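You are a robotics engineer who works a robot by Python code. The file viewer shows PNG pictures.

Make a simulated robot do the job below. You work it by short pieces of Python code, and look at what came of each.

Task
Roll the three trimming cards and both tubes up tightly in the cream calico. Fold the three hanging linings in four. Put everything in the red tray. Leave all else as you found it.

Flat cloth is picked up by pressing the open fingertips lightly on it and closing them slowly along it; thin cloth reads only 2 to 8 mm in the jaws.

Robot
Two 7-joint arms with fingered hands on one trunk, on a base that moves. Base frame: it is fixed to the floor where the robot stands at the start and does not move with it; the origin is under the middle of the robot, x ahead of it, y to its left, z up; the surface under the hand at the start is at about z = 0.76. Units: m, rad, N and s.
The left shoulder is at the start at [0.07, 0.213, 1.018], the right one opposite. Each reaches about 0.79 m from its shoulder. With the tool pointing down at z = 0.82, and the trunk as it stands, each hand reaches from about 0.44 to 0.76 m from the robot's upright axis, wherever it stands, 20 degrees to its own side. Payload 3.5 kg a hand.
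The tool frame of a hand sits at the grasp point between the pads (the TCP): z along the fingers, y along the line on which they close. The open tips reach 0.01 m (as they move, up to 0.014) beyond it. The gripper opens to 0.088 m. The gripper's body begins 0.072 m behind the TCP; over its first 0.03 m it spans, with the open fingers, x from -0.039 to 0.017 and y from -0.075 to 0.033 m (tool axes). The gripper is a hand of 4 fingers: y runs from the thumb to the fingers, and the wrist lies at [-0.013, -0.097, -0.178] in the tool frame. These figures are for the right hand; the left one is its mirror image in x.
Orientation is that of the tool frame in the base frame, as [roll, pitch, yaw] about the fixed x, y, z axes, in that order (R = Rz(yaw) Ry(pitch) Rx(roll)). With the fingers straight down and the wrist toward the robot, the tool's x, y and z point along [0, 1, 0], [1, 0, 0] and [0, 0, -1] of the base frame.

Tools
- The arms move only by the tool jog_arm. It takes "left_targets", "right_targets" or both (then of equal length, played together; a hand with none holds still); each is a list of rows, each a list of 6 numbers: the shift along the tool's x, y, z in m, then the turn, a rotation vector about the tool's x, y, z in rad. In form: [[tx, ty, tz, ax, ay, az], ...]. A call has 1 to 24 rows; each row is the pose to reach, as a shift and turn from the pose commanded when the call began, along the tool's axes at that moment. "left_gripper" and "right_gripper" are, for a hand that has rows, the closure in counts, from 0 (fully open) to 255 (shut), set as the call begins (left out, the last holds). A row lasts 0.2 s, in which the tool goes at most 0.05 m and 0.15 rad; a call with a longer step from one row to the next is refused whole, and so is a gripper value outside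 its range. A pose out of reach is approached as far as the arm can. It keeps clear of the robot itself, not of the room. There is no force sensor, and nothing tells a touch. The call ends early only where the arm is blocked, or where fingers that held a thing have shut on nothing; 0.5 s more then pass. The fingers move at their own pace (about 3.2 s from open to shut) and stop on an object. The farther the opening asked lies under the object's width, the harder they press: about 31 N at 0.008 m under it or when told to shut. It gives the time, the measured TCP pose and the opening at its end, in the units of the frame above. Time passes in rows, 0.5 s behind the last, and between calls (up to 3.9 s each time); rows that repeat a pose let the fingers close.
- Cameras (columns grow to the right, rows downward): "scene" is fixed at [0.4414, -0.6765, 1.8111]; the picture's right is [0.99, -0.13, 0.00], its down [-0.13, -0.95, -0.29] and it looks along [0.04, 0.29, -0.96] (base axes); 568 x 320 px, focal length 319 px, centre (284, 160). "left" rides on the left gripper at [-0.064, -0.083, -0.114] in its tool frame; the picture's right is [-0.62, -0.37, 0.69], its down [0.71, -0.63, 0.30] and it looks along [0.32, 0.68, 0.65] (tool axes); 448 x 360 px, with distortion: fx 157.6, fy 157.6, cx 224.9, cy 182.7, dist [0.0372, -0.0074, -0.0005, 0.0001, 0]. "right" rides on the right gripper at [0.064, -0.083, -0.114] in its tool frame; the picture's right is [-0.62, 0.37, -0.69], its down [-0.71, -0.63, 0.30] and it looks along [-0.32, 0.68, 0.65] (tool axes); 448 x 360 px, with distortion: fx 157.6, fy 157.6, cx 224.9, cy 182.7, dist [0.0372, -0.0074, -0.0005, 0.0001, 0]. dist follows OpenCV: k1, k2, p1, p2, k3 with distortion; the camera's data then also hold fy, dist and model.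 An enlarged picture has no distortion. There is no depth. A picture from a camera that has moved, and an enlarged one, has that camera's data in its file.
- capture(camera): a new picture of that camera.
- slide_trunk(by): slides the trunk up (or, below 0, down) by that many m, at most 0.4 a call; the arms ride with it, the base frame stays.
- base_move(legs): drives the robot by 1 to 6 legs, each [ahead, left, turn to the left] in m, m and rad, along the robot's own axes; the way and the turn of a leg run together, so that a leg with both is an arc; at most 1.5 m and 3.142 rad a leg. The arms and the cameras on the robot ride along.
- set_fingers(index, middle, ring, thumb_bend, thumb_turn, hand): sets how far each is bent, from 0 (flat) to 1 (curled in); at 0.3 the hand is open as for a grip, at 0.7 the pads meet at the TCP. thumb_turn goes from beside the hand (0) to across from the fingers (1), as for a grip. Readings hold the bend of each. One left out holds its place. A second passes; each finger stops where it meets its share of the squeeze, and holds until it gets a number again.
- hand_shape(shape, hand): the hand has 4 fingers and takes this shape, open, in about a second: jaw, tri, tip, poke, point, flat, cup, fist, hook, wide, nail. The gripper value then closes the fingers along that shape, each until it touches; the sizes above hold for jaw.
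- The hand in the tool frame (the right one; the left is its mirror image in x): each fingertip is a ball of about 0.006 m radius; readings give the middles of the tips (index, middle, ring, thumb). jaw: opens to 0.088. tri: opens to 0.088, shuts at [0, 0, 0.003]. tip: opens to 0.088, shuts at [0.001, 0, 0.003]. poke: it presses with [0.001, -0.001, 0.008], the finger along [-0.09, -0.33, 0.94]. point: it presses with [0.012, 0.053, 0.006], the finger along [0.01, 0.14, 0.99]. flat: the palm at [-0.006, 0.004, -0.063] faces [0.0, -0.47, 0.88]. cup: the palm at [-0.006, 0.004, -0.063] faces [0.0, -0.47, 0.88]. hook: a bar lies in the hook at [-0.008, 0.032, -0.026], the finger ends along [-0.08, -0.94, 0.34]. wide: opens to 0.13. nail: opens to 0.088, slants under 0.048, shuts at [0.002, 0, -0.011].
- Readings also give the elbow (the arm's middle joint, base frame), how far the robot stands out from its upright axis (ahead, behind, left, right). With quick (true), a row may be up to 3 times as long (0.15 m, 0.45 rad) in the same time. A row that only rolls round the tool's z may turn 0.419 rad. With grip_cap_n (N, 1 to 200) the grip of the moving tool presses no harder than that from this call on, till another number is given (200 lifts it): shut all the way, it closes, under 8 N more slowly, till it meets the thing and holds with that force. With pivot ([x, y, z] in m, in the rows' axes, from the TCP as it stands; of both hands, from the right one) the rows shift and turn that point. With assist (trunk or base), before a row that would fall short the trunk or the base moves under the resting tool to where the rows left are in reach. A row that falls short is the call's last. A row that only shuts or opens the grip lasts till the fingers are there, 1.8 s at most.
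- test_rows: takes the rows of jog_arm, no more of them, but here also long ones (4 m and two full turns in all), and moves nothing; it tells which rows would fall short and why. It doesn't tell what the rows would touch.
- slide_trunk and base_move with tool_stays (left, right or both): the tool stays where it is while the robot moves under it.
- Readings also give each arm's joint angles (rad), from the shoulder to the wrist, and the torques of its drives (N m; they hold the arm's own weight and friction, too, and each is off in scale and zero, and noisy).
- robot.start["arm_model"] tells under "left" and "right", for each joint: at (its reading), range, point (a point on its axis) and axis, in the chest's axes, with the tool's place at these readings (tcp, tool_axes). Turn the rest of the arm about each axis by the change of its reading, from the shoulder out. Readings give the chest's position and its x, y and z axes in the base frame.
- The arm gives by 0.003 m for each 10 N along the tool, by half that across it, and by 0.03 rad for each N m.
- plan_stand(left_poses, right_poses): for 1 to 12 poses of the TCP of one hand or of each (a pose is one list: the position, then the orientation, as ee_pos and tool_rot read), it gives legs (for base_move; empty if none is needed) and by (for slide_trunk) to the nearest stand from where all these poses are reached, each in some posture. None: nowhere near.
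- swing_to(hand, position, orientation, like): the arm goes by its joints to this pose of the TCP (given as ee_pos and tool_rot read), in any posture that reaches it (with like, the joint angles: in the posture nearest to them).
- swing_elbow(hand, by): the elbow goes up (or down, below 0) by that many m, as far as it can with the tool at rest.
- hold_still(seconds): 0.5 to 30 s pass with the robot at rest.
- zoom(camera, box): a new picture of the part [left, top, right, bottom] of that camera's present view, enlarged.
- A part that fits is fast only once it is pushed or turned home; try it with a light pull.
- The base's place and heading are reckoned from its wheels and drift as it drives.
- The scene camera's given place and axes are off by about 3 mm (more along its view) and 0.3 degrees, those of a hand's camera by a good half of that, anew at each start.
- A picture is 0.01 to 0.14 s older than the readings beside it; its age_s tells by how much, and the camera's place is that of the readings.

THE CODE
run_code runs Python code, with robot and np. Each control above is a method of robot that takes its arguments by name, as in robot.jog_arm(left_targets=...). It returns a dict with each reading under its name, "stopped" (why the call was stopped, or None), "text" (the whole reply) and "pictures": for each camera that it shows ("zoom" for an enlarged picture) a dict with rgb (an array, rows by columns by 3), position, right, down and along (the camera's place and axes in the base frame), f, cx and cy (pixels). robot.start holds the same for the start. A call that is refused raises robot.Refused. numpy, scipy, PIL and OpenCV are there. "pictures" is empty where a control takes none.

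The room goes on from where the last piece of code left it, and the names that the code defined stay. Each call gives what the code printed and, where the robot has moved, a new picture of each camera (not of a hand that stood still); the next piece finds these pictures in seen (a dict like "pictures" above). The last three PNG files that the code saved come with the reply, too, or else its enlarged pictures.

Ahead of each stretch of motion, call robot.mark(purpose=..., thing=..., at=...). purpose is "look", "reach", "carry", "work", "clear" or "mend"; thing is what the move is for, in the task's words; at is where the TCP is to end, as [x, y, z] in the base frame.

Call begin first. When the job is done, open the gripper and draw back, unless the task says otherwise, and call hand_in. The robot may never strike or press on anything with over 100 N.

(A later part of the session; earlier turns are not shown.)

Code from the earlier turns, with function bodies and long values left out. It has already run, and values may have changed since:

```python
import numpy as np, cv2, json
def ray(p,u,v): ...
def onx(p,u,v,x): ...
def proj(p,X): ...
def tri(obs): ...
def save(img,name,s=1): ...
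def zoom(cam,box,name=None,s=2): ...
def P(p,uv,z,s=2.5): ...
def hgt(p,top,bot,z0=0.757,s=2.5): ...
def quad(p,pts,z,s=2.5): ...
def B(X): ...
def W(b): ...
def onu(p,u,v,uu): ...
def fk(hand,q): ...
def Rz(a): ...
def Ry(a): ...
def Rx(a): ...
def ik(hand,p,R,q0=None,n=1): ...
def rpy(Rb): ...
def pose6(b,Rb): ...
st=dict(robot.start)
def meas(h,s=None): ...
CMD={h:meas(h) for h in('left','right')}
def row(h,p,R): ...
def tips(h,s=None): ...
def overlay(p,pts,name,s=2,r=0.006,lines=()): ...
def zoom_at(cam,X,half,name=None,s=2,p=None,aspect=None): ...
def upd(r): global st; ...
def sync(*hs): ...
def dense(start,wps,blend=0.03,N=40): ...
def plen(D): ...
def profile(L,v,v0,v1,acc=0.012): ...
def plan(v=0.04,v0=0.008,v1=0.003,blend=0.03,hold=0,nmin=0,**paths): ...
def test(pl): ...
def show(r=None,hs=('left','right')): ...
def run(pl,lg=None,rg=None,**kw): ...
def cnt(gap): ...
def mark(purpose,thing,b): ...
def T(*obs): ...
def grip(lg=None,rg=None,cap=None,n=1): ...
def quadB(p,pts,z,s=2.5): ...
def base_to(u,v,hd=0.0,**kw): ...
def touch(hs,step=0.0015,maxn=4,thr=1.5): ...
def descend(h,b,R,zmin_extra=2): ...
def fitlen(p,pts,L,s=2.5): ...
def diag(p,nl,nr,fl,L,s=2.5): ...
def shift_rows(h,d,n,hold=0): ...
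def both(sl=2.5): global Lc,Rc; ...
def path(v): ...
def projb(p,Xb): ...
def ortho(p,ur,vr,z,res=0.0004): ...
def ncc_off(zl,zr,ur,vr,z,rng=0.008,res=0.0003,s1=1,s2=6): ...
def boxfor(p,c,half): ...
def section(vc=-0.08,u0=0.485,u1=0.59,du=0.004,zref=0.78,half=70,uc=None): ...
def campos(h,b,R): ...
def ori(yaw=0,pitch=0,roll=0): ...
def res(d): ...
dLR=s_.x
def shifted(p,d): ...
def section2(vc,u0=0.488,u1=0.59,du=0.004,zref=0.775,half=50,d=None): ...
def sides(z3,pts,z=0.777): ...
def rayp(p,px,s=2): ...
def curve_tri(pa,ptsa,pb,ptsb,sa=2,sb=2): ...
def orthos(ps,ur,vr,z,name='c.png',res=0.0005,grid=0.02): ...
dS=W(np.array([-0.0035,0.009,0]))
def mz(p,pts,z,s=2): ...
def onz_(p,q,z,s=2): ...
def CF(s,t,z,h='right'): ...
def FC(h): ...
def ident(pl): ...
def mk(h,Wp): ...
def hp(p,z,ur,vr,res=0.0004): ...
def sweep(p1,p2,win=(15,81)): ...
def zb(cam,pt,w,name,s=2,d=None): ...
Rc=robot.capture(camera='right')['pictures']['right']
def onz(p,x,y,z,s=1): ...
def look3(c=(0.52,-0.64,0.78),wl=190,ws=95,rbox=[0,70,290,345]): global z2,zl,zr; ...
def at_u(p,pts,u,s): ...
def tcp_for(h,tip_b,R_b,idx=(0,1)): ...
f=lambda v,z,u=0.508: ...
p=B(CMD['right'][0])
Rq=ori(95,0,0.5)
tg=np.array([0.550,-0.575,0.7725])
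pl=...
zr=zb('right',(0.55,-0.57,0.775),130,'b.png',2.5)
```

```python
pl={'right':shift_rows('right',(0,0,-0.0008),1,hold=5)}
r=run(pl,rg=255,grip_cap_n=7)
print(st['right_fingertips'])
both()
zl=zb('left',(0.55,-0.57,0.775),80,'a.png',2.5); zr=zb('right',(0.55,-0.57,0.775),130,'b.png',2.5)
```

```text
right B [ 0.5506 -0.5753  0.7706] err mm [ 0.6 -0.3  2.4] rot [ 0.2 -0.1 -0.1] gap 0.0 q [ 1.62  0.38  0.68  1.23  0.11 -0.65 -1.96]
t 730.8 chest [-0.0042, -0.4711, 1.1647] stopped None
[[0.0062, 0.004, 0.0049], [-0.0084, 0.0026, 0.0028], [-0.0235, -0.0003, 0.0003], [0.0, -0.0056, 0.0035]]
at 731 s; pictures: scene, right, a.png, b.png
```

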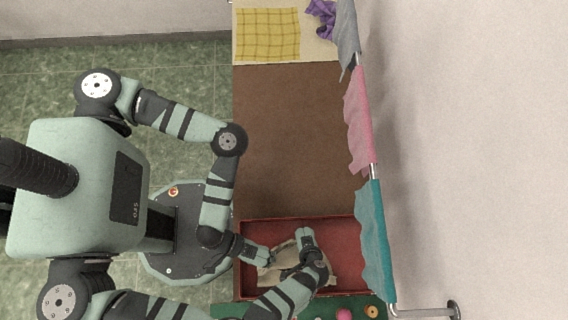

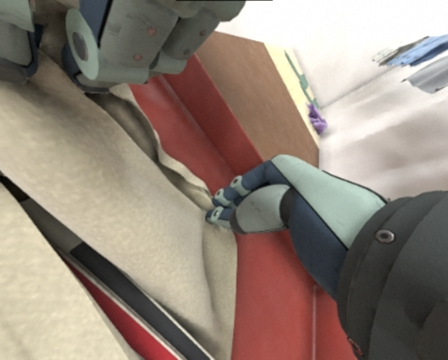

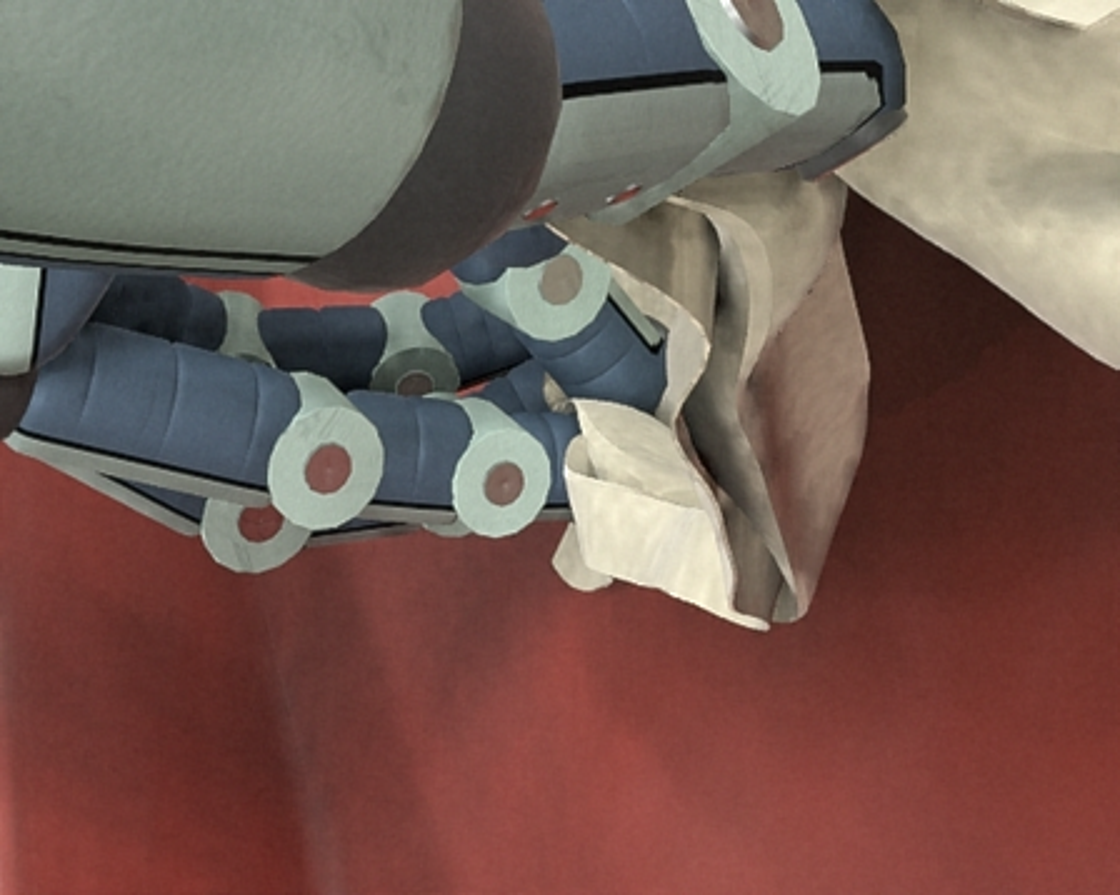

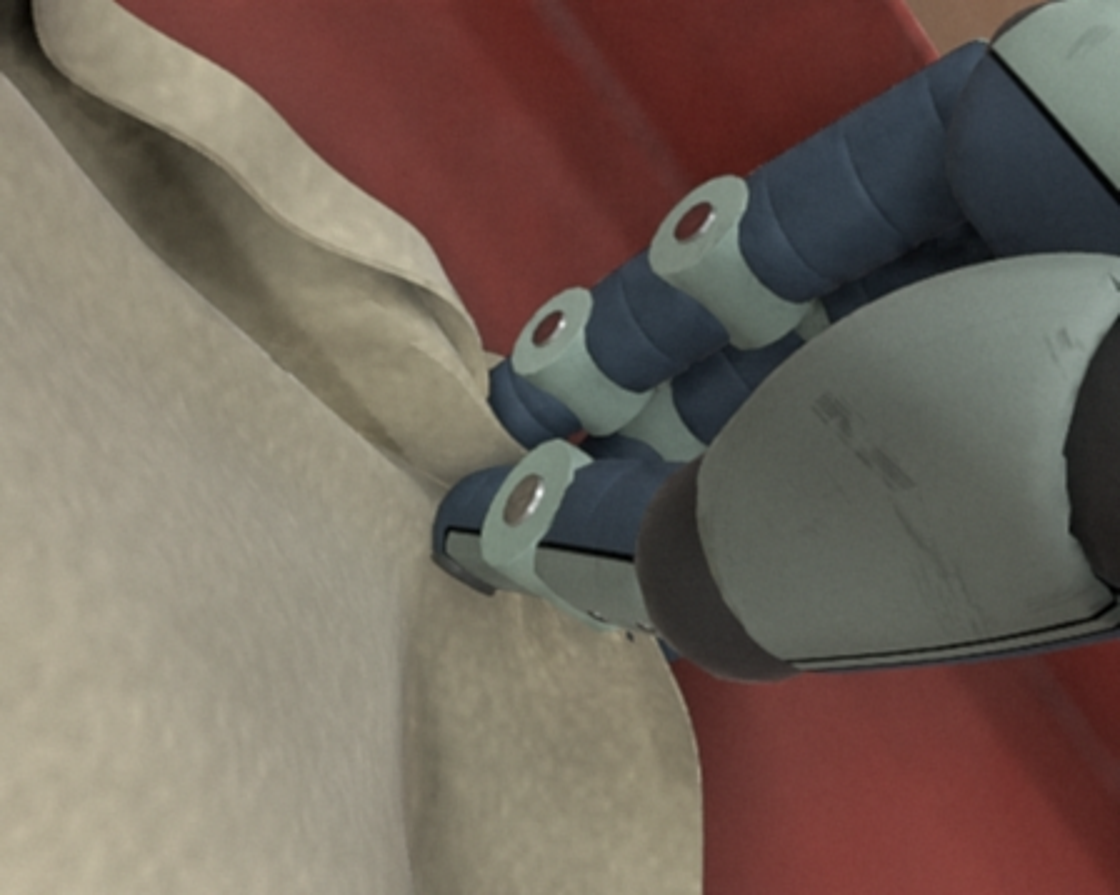

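```python
p=B(CMD['right'][0])
mark('work','calico: spread the tail',(0.603,-0.566,0.812))
pl=plan(v=0.02,v0=0.005,v1=0.004,blend=0.015,right=[(p+[0.004,0,0.016],ori(95,0,-2)),((0.603,-0.566,0.812),ori(97,-8,-10))],left=[((0.482,-0.564,0.810),ori(-8,8,0))])
t=test(pl)
if 'every row' in t['text']: r=run(pl)
print(st['right_fingertips'],st['left_fingertips'])
both()
z2=zb('scene',(0.53,-0.62,0.78),150,'c.png',2)
```

```text
8 rows: every row is in reach
right B [ 0.6032 -0.5664  0.8121] err mm [ 0.2 -0.4  0.1] rot [0.3 0.  0.1] gap 0.0 q [ 1.74  0.3   0.67  1.22  0.2  -0.55 -2.03]
left B [ 0.4826 -0.5634  0.8098] err mm [ 0.6  0.6 -0.2] rot [0. 0. 0.] gap 0.0 q [ 1.32 -0.1   1.37  1.57  1.34  1.04 -0.08]
t 732.9 chest [-0.0031, -0.4704, 1.1649] stopped None
[[0.0062, 0.004, 0.0049], [-0.0084, 0.0026, 0.0028], [-0.0235, -0.0003, 0.0003], [0.0, -0.0056, 0.0035]] [[-0.0064, 0.0035, 0.0043], [0.0106, 0.0016, 0.004], [0.0229, -0.0011, 0.0003], [-0.0005, -0.0082, 0.0042]]
at 733 s; pictures: scene, right, left, a.png, b.png, c.png
```

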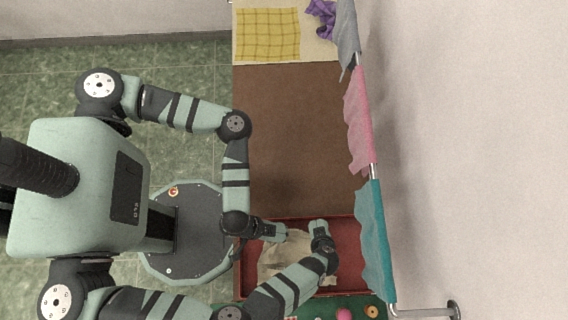

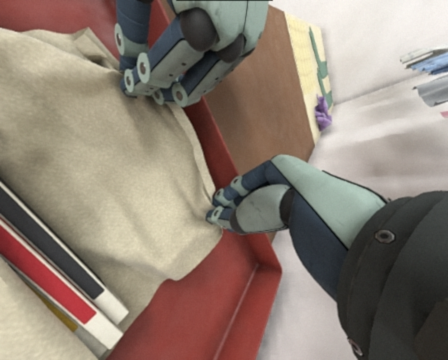

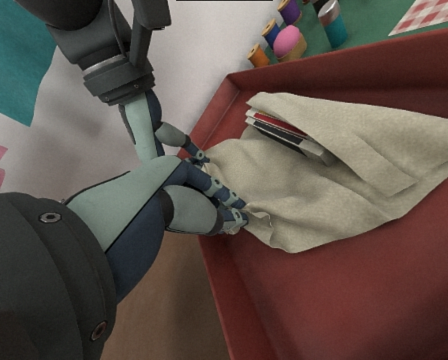

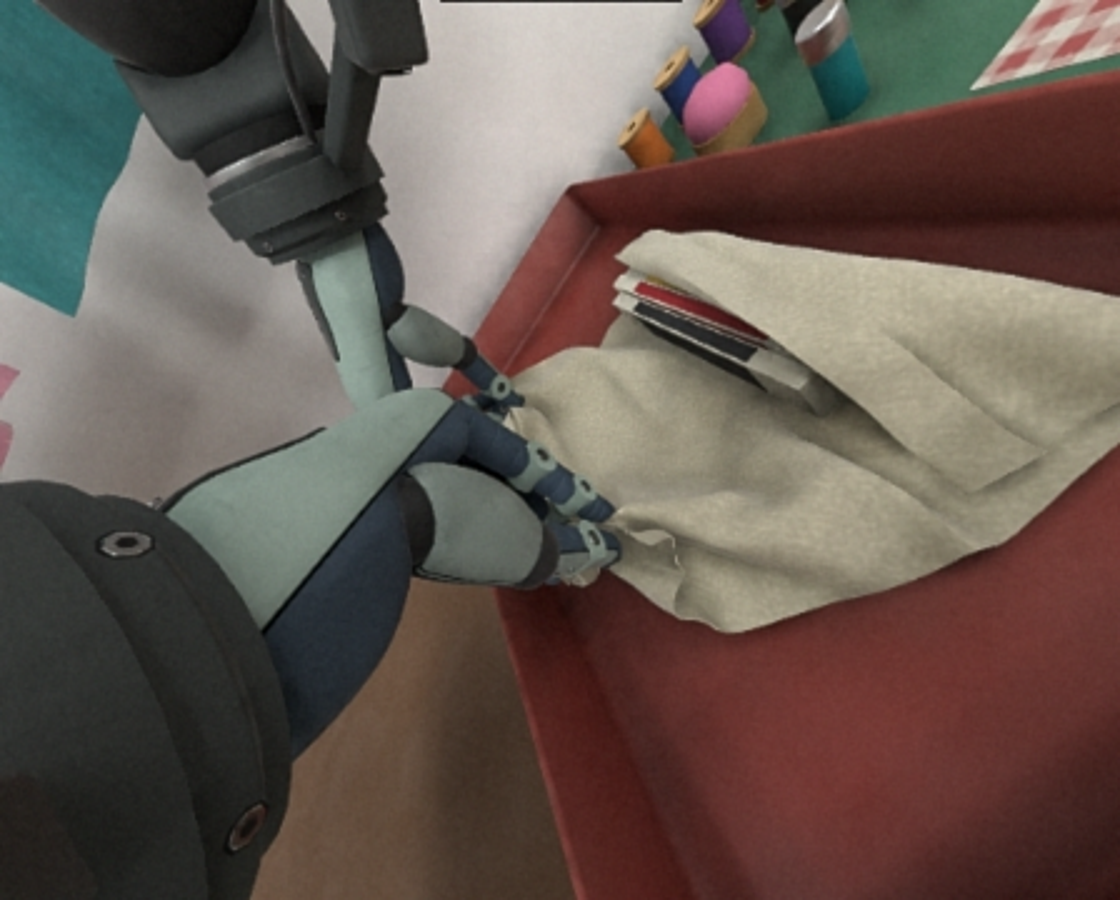

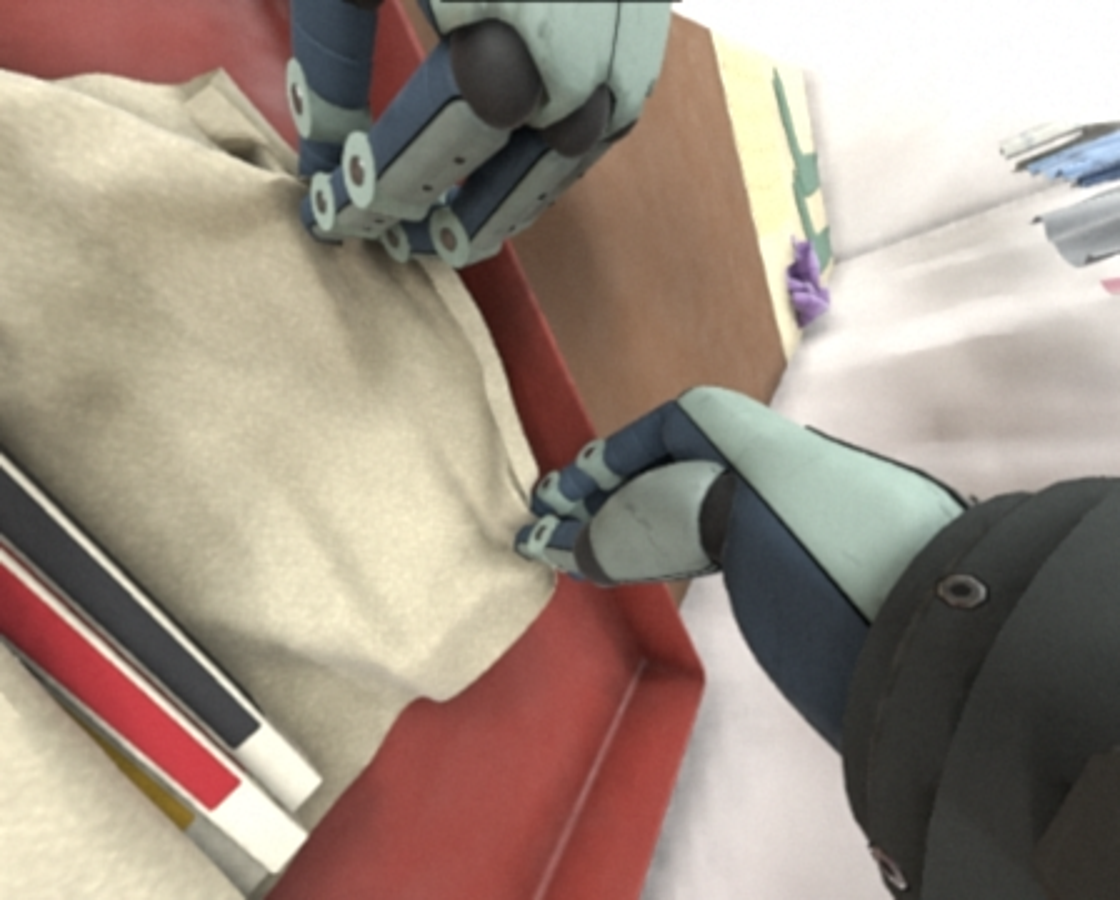

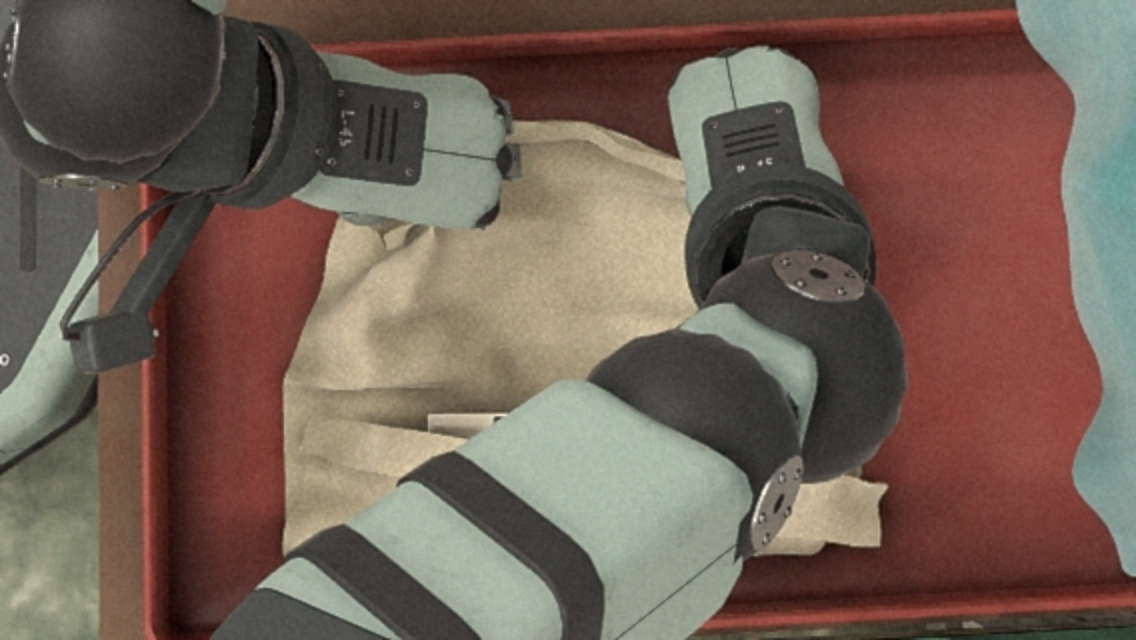

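```python
mark('work','calico: draw the tail taut',(0.608,-0.510,0.817))
pl=plan(v=0.012,v0=0.004,v1=0.003,blend=0.015,right=[((0.606,-0.54,0.812),ori(97,-10,-12)),((0.608,-0.510,0.817),ori(97,-12,-14))],left=[((0.482,-0.538,0.811),ori(-8,8,0)),((0.481,-0.508,0.816),ori(-8,8,0))])
t=test(pl)
if 'every row' in t['text']: r=run(pl)
print(st['right_fingertips'],st['left_fingertips'])
both()
z2=zb('scene',(0.53,-0.62,0.78),150,'c.png',2)
```

```text
6 rows: every row is in reach
right B [ 0.6086 -0.5103  0.8172] err mm [ 0.6 -0.3  0.2] rot [0.3 0.  0. ] gap 0.0 q [ 1.75  0.16  0.7   1.23  0.26 -0.42 -1.97]
left B [ 0.4814 -0.5076  0.8155] err mm [ 0.4  0.4 -0.5] rot [ 0.   0.  -0.1] gap 0.0 q [1.49 0.01 1.19 1.8  1.3  0.95 0.11]
t 735.3 chest [-0.0027, -0.4698, 1.1636] stopped None
[[0.0062, 0.004, 0.0049], [-0.0084, 0.0026, 0.0028], [-0.0235, -0.0003, 0.0003], [0.0, -0.0056, 0.0035]] [[-0.0064, 0.0035, 0.0043], [0.0106, 0.0016, 0.004], [0.0229, -0.0011, 0.0003], [-0.0005, -0.0082, 0.0042]]
at 735 s; pictures: scene, right, left, a.png, b.png, c.png
```

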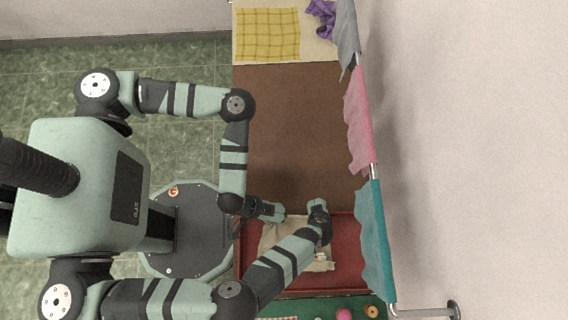

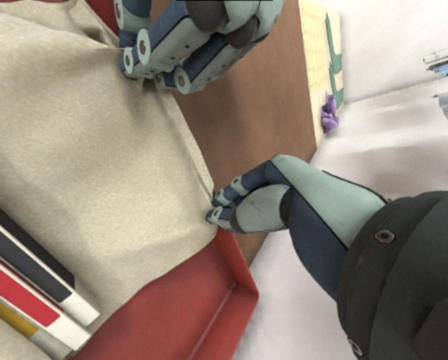

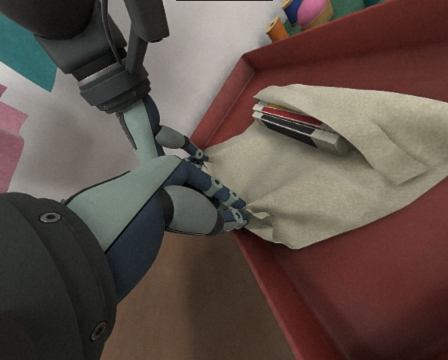

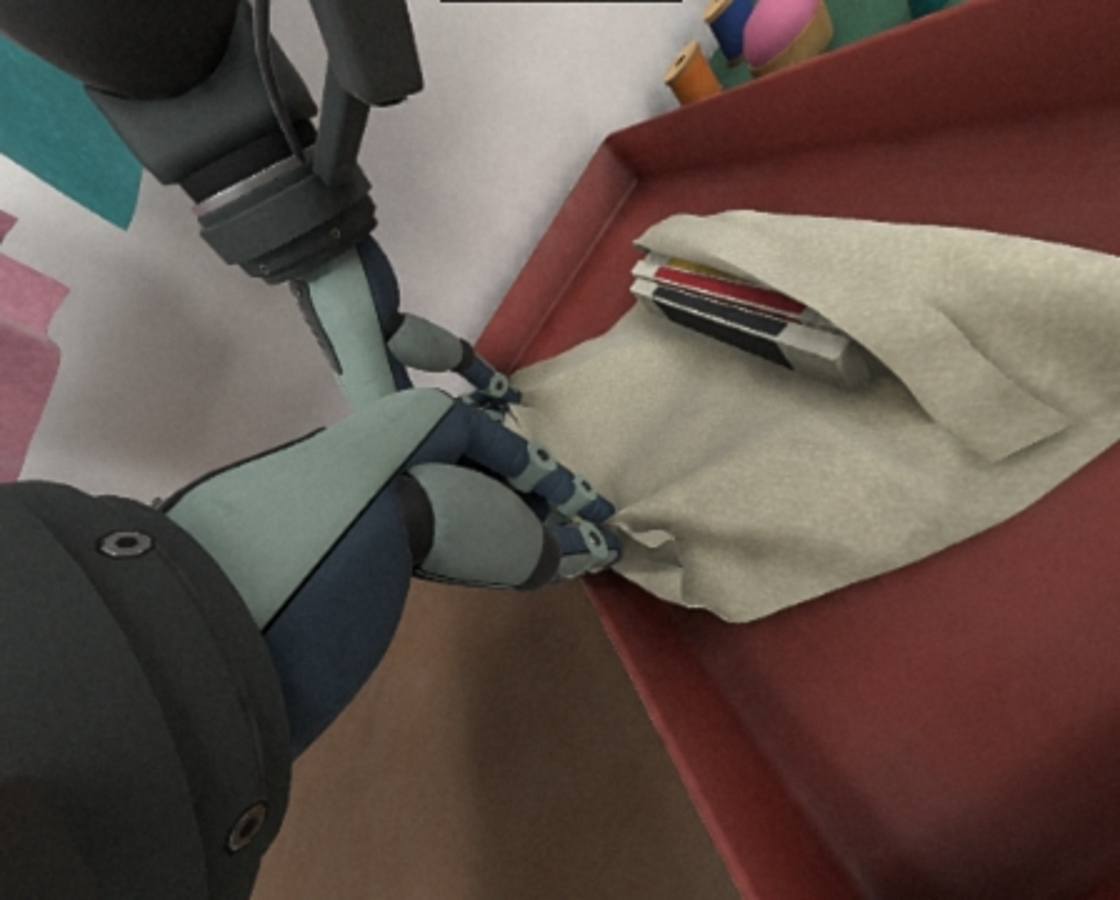

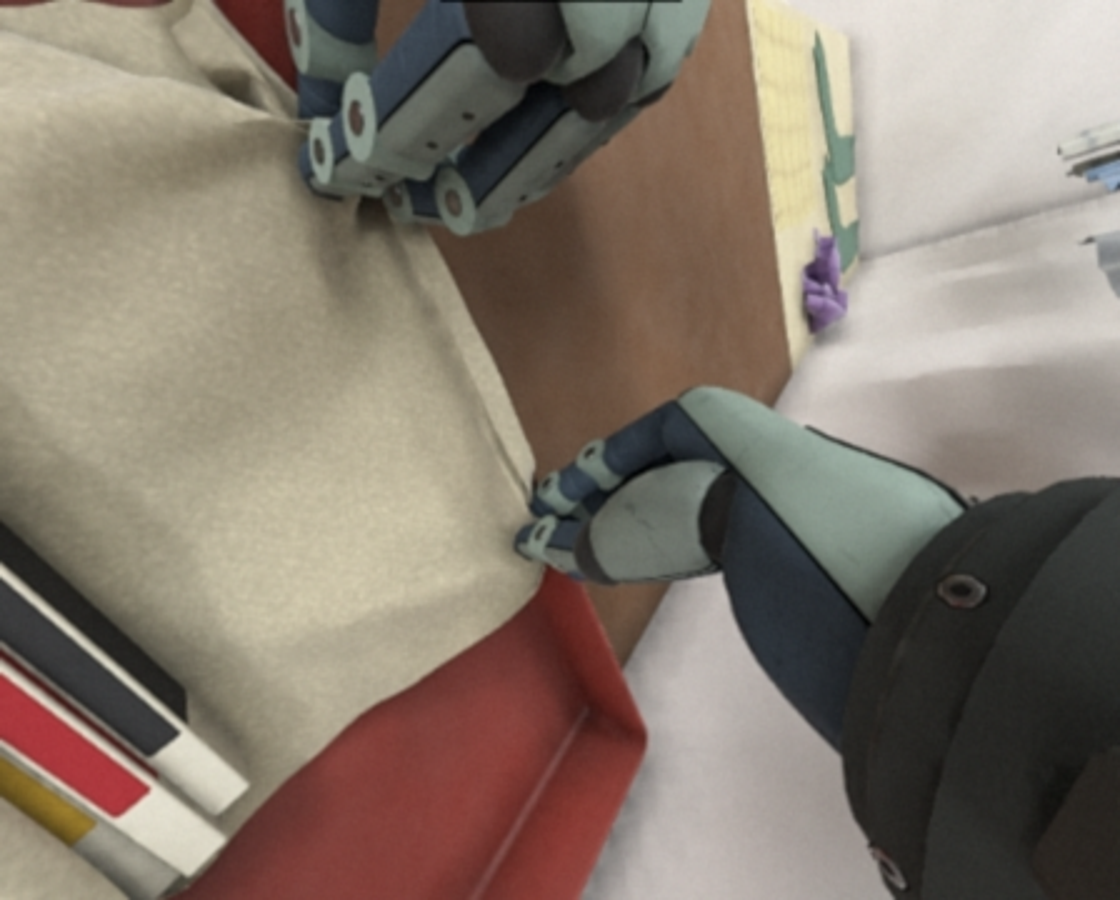

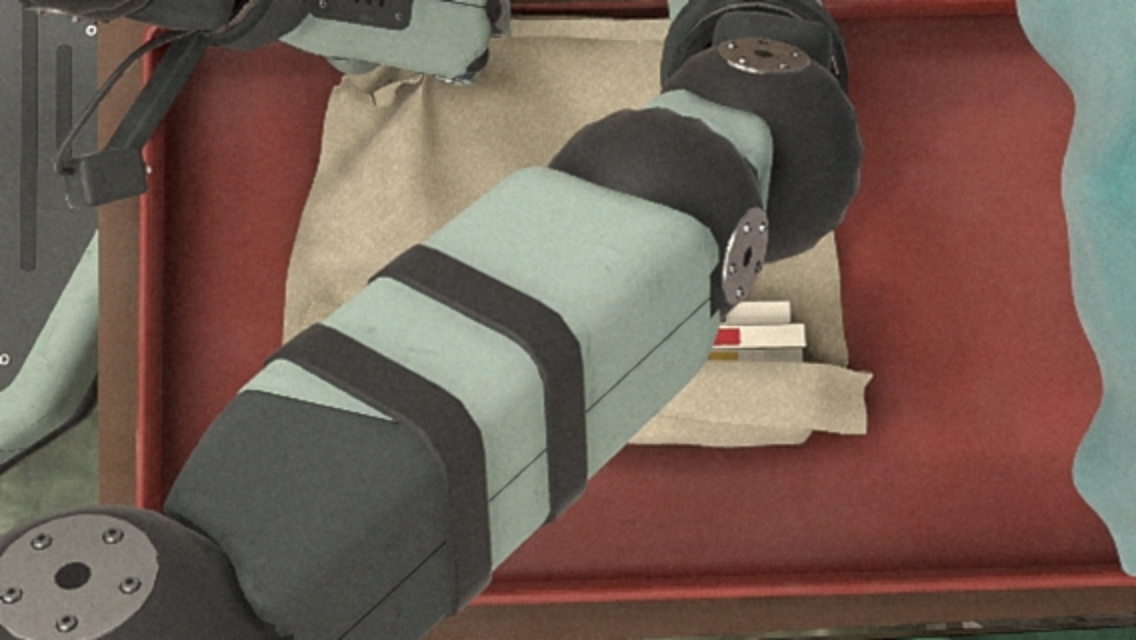

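```python
z2=zb('scene',(0.56,-0.60,0.78),180,'c.png',2)
z2S=shifted(z2,dS)
zr=zoom('right',[190,200,290,330],'b.png',2.5)
zl=zb('left',(0.49,-0.62,0.78),150,'a.png',2.5)
```

```text
at 735 s; pictures: c.png, b.png, a.png
```

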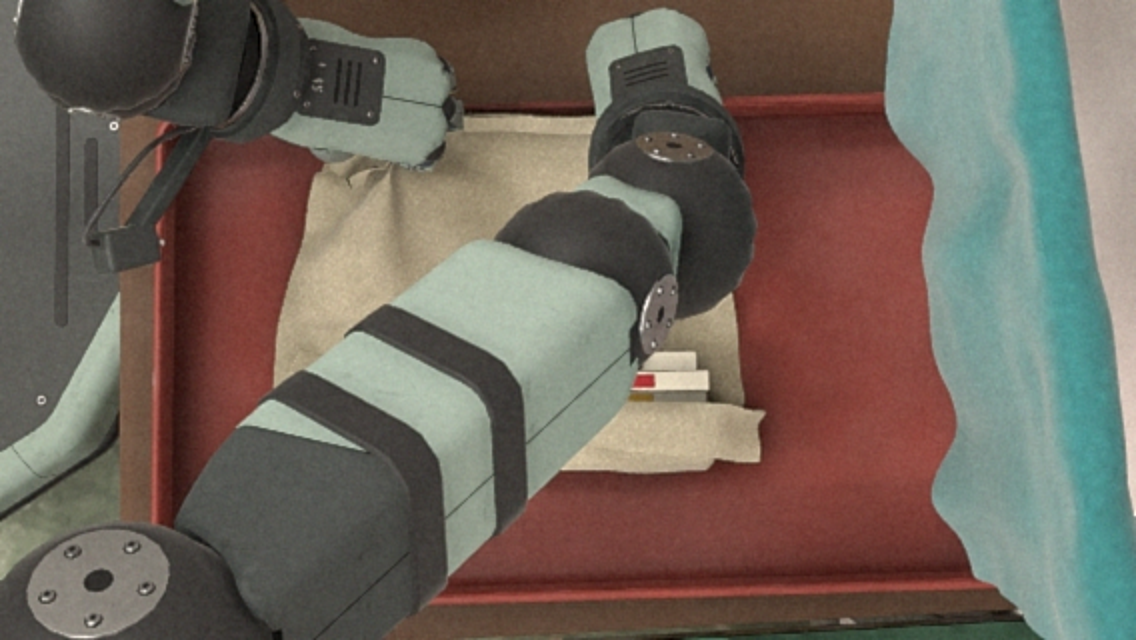

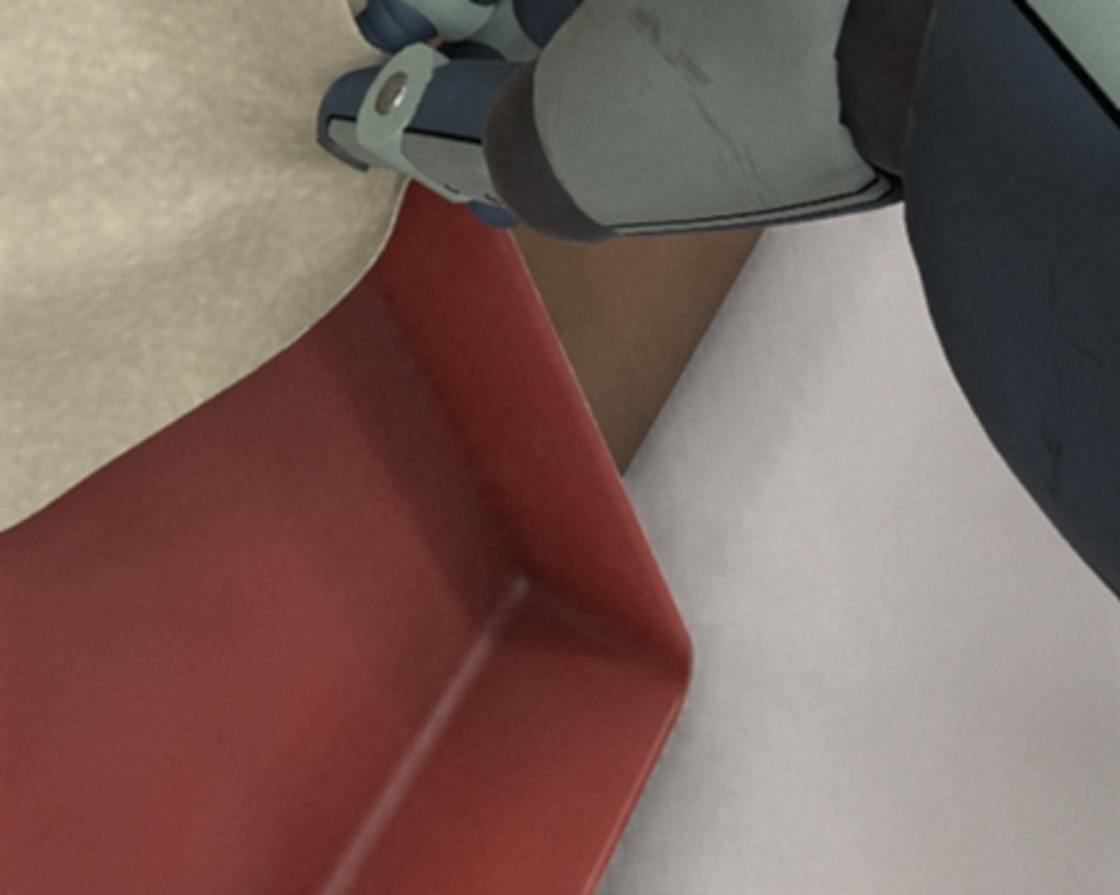

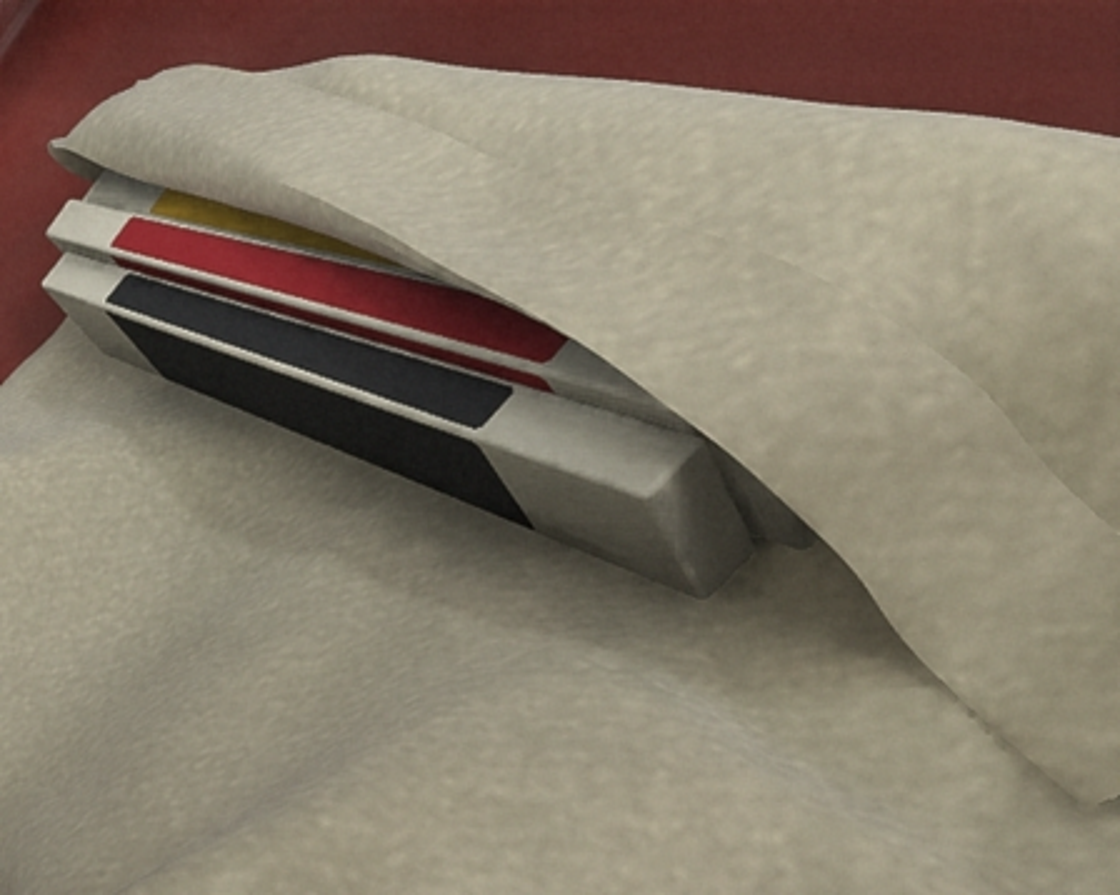

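```python
print('rim');curve_tri(zr,[(525,265),(560,345),(590,405)],z2S,[(600,102),(730,98),(885,94),(1000,91)],2.5,2)
for q in [(730,100),(885,96),(460,598),(700,588),(960,577),(160,380)]: print(q,np.round(onz(z2S,*q,0.806,2),4))
zlS=shifted(zl,dLR)
print('black far top-left',T((zlS,42,287,2.5),(Rc,249,787,2.5)),T((z2S,696,352,2),(Rc,249,787,2.5)),T((z2S,696,352,2),(zlS,42,287,2.5)))
for n,q,z in [('far top',(42,287),0.787),('near top',(648,497),0.787),('near bot',(703,598),0.764),('mid bot',(350,455),0.764)]: print(n,np.round(onz(zlS,*q,z,2.5),4))
print(B(tips('left')),B(tips('right')))
```

```text
rim
(525, 265) [ 0.659 -0.497  0.81 ] 0.1 [762.  97.]
(560, 345) [ 0.679 -0.497  0.809] 0.1 [802.  96.]
(590, 405) [ 0.693 -0.498  0.81 ] 0.1 [832.  95.]
(730, 100) [ 0.643 -0.497  0.806]
(885, 96) [ 0.721 -0.499  0.806]
(460, 598) [ 0.498 -0.72   0.806]
(700, 588) [ 0.609 -0.721  0.806]
(960, 577) [ 0.731 -0.722  0.806]
(160, 380) [ 0.36  -0.617  0.806]
black far top-left (array([ 0.6131, -0.614 ,  0.7927]), array([0.0021, 0.0021])) (array([ 0.6199, -0.6152,  0.7818]), array([0.0011, 0.0011])) (array([ 0.6183, -0.6168,  0.79  ]), array([0.0005, 0.0005]))
far top [ 0.624 -0.619  0.787]
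near top [ 0.472 -0.614  0.787]
near bot [ 0.473 -0.613  0.764]
mid bot [ 0.54  -0.615  0.764]
[[ 0.4845 -0.5145  0.8117]
 [ 0.485  -0.4974  0.8118]
 [ 0.4836 -0.4848  0.815 ]
 [ 0.4739 -0.5071  0.8102]] [[ 0.6035 -0.5082  0.8103]
 [ 0.6171 -0.5068  0.816 ]
 [ 0.6312 -0.5067  0.8225]
 [ 0.6102 -0.5163  0.815 ]]
at 735 s; pictures: none, as the robot has not moved
```

```python
Rw=[((0.608,-0.522,0.835),ori(97,-11,-17),0.012),((0.607,-0.558,0.868),ori(97,-8,-20),0.025),((0.606,-0.614,0.882),ori(96,0,-22),0.025),((0.606,-0.655,0.869),ori(95,8,-20),0.02),((0.606,-0.682,0.843),ori(94,14,-15))]
Lw=[((0.481,-0.520,0.832),ori(-8,8,0),0.012),((0.481,-0.5545,0.856),ori(-10,8,0),0.025),((0.481,-0.604,0.867),ori(-12,8,0),0.025),((0.481,-0.6385,0.856),ori(-15,8,0),0.02),((0.481,-0.662,0.834),ori(-18,8,0))]
pl=plan(v=0.016,v0=0.006,v1=0.003,right=Rw,left=Lw)
t=test(pl)
for a,b in zip(pl['left'],pl['right']): print(B(a[0]).round(3),B(b[0]).round(3))
```

```text
15 rows: every row is in reach
[ 0.481 -0.514  0.823] [ 0.608 -0.516  0.826]
[ 0.481 -0.522  0.833] [ 0.608 -0.525  0.838]
[ 0.481 -0.532  0.841] [ 0.608 -0.536  0.848]
[ 0.481 -0.543  0.848] [ 0.607 -0.548  0.858]
[ 0.481 -0.554  0.854] [ 0.607 -0.56   0.866]
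[ 0.481 -0.566  0.858] [ 0.607 -0.574  0.872]
[ 0.481 -0.579  0.861] [ 0.606 -0.589  0.876]
[ 0.481 -0.591  0.864] [ 0.606 -0.603  0.879]
[ 0.481 -0.604  0.864] [ 0.606 -0.618  0.879]
[ 0.481 -0.617  0.863] [ 0.606 -0.633  0.876]
[ 0.481 -0.629  0.859] [ 0.606 -0.647  0.871]
[ 0.481 -0.64   0.852] [ 0.606 -0.66   0.864]
[ 0.481 -0.651  0.845] [ 0.606 -0.67   0.855]
[ 0.481 -0.658  0.837] [ 0.606 -0.678  0.847]
[ 0.481 -0.662  0.834] [ 0.606 -0.682  0.843]
at 735 s; pictures: scene
```

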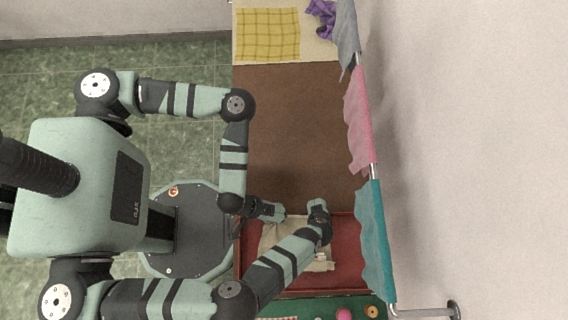

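```python
mark('work','calico: wrap the tail over the bundle',(0.606,-0.66,0.864))
r=run({h:pl[h][:12] for h in pl})
print(st['right_fingertips'],st['left_fingertips'])
both()
z2=zb('scene',(0.53,-0.62,0.78),150,'c.png',2)
```

```text
right B [ 0.6064 -0.6599  0.864 ] err mm [ 0.4 -0.4 -0.1] rot [ 0.1 -0.2  0. ] gap 0.0 q [ 1.78  0.72  0.69  1.35 -0.04 -0.67 -2.19]
left B [ 0.4808 -0.6403  0.8522] err mm [-0.2  0.1 -0.3] rot [-0.1  0.1  0. ] gap 0.0 q [ 1.61 -0.35  1.2   1.44  1.16  0.7  -0.05]
t 738.4 chest [-0.0033, -0.4714, 1.1656] stopped None
[[0.0062, 0.004, 0.0049], [-0.0084, 0.0026, 0.0028], [-0.0235, -0.0003, 0.0003], [0.0, -0.0056, 0.0035]] [[-0.0064, 0.0035, 0.0043], [0.009, 0.0013, 0.0047], [0.0229, -0.0011, 0.0003], [-0.0005, -0.0082, 0.0042]]
at 738 s; pictures: scene, right, left, a.png, b.png, c.png
```

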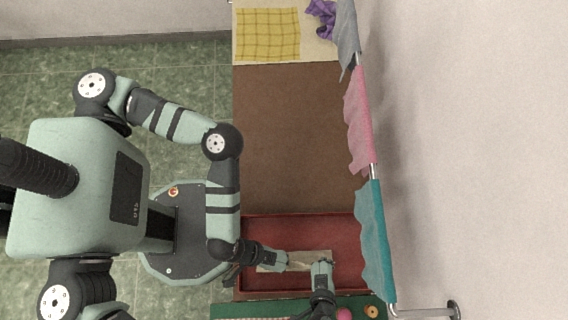

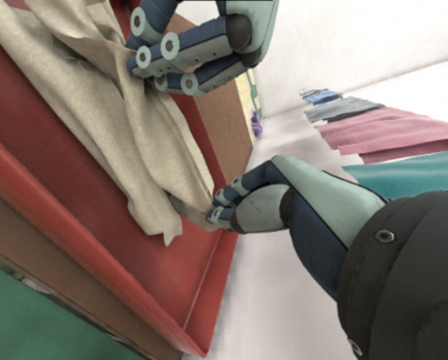

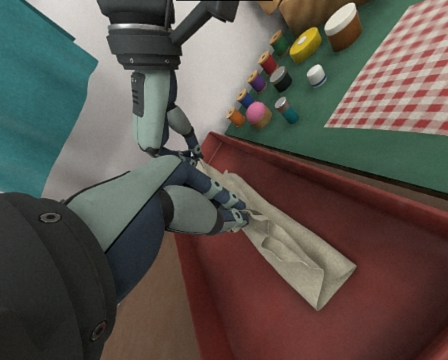

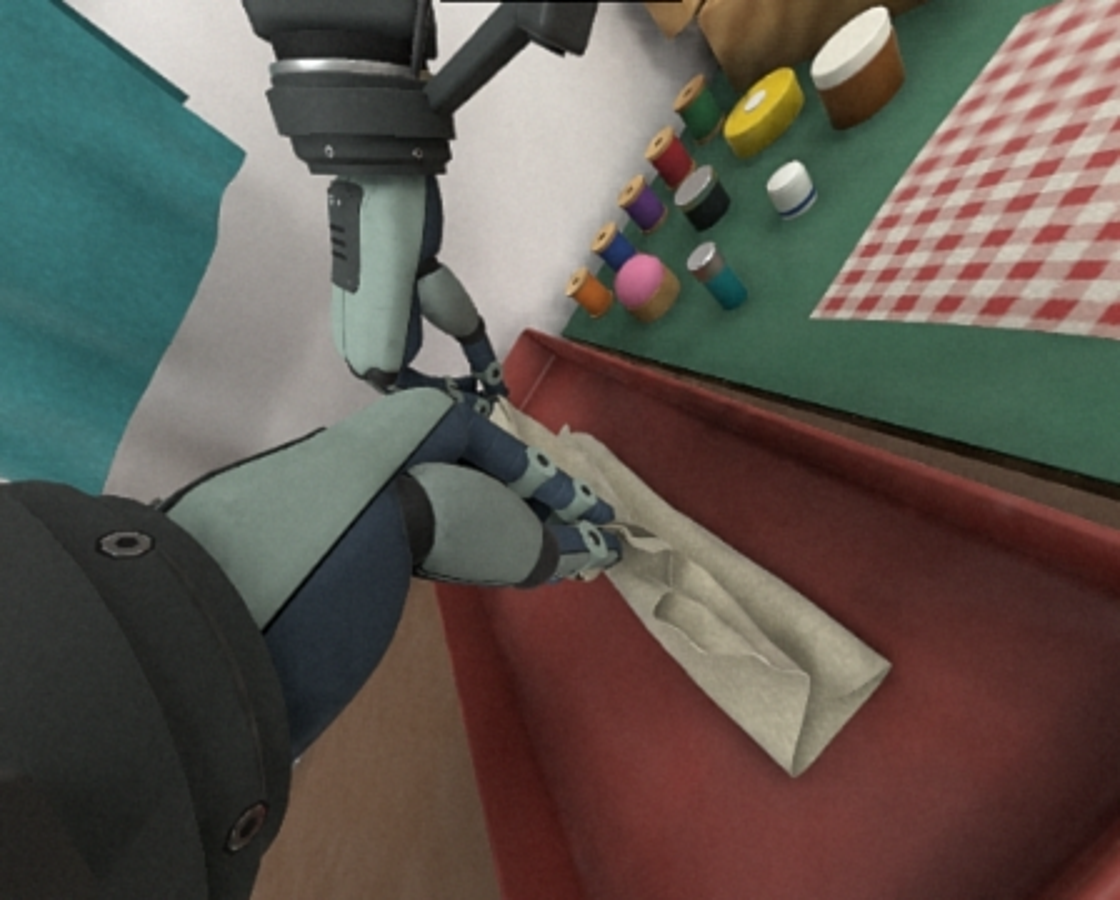

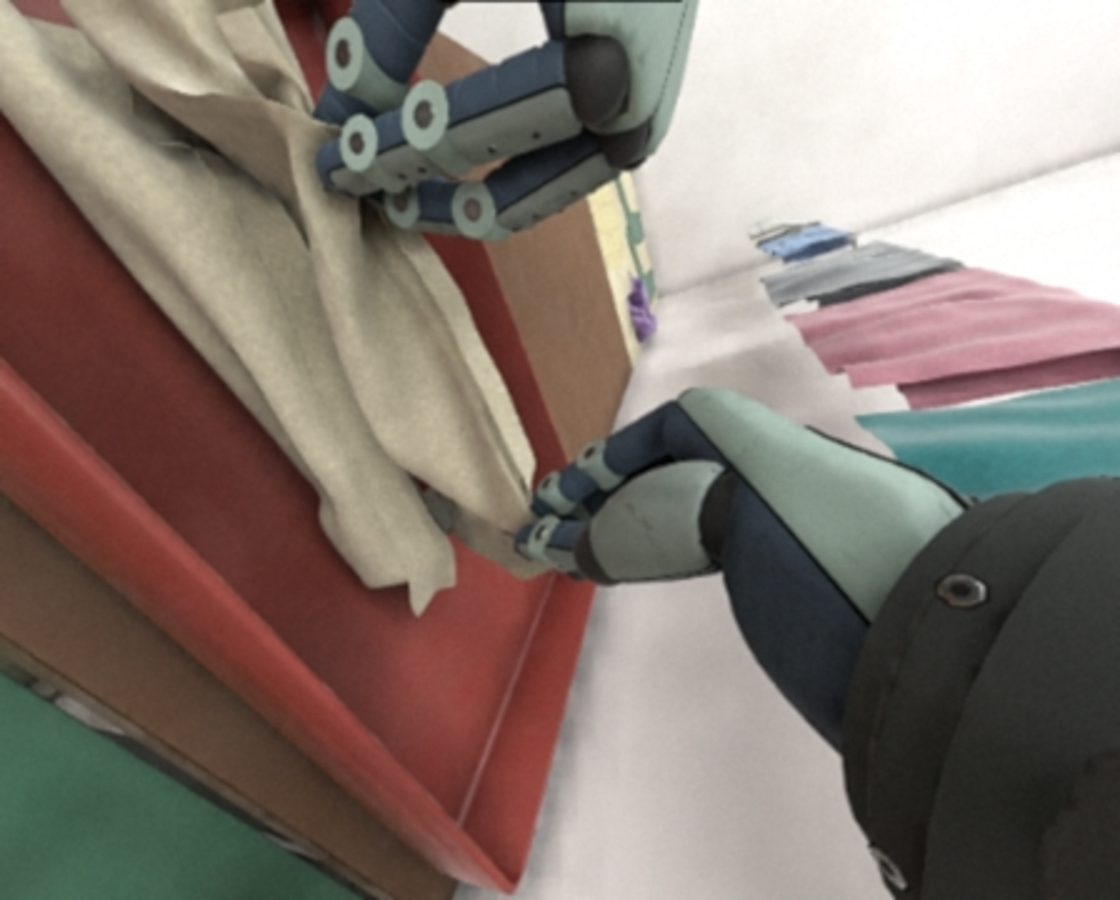

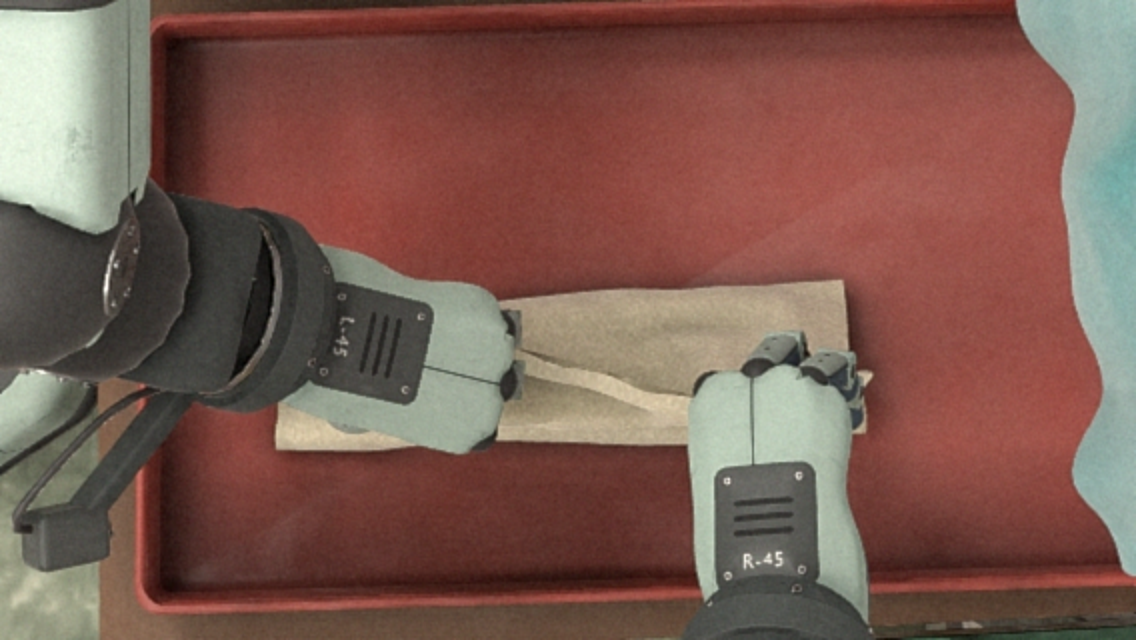

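```python
Rw=[((0.606,-0.684,0.850),ori(95,10,-16),0.02),((0.606,-0.699,0.826),ori(94,8,-10))]
Lw=[((0.481,-0.661,0.838),ori(-17,8,0),0.02),((0.481,-0.673,0.819),ori(-20,8,0))]
pl=plan(v=0.010,v0=0.005,v1=0.003,right=Rw,left=Lw)
t=test(pl)
mark('work','calico: wrap the tail over the bundle',Rw[-1][0])
if 'every row' in t['text']: r=run(pl)
both()
z2=zb('scene',(0.53,-0.62,0.78),150,'c.png',2)
```

```text
7 rows: every row is in reach
right B [ 0.6067 -0.6994  0.8257] err mm [ 0.7 -0.4 -0.3] rot [0.3 0.1 0. ] gap 0.0 q [ 1.64  0.64  0.7   1.05 -0.02 -0.92 -2.14]
left B [ 0.4816 -0.6731  0.8186] err mm [ 0.6 -0.1 -0.4] rot [ 0.1  0.1 -0.1] gap 0.0 q [ 1.42 -0.36  1.27  1.27  1.    0.81 -0.42]
t 740.8 chest [-0.0032, -0.4719, 1.1643] stopped None
at 741 s; pictures: scene, right, left, a.png, b.png, c.png
```

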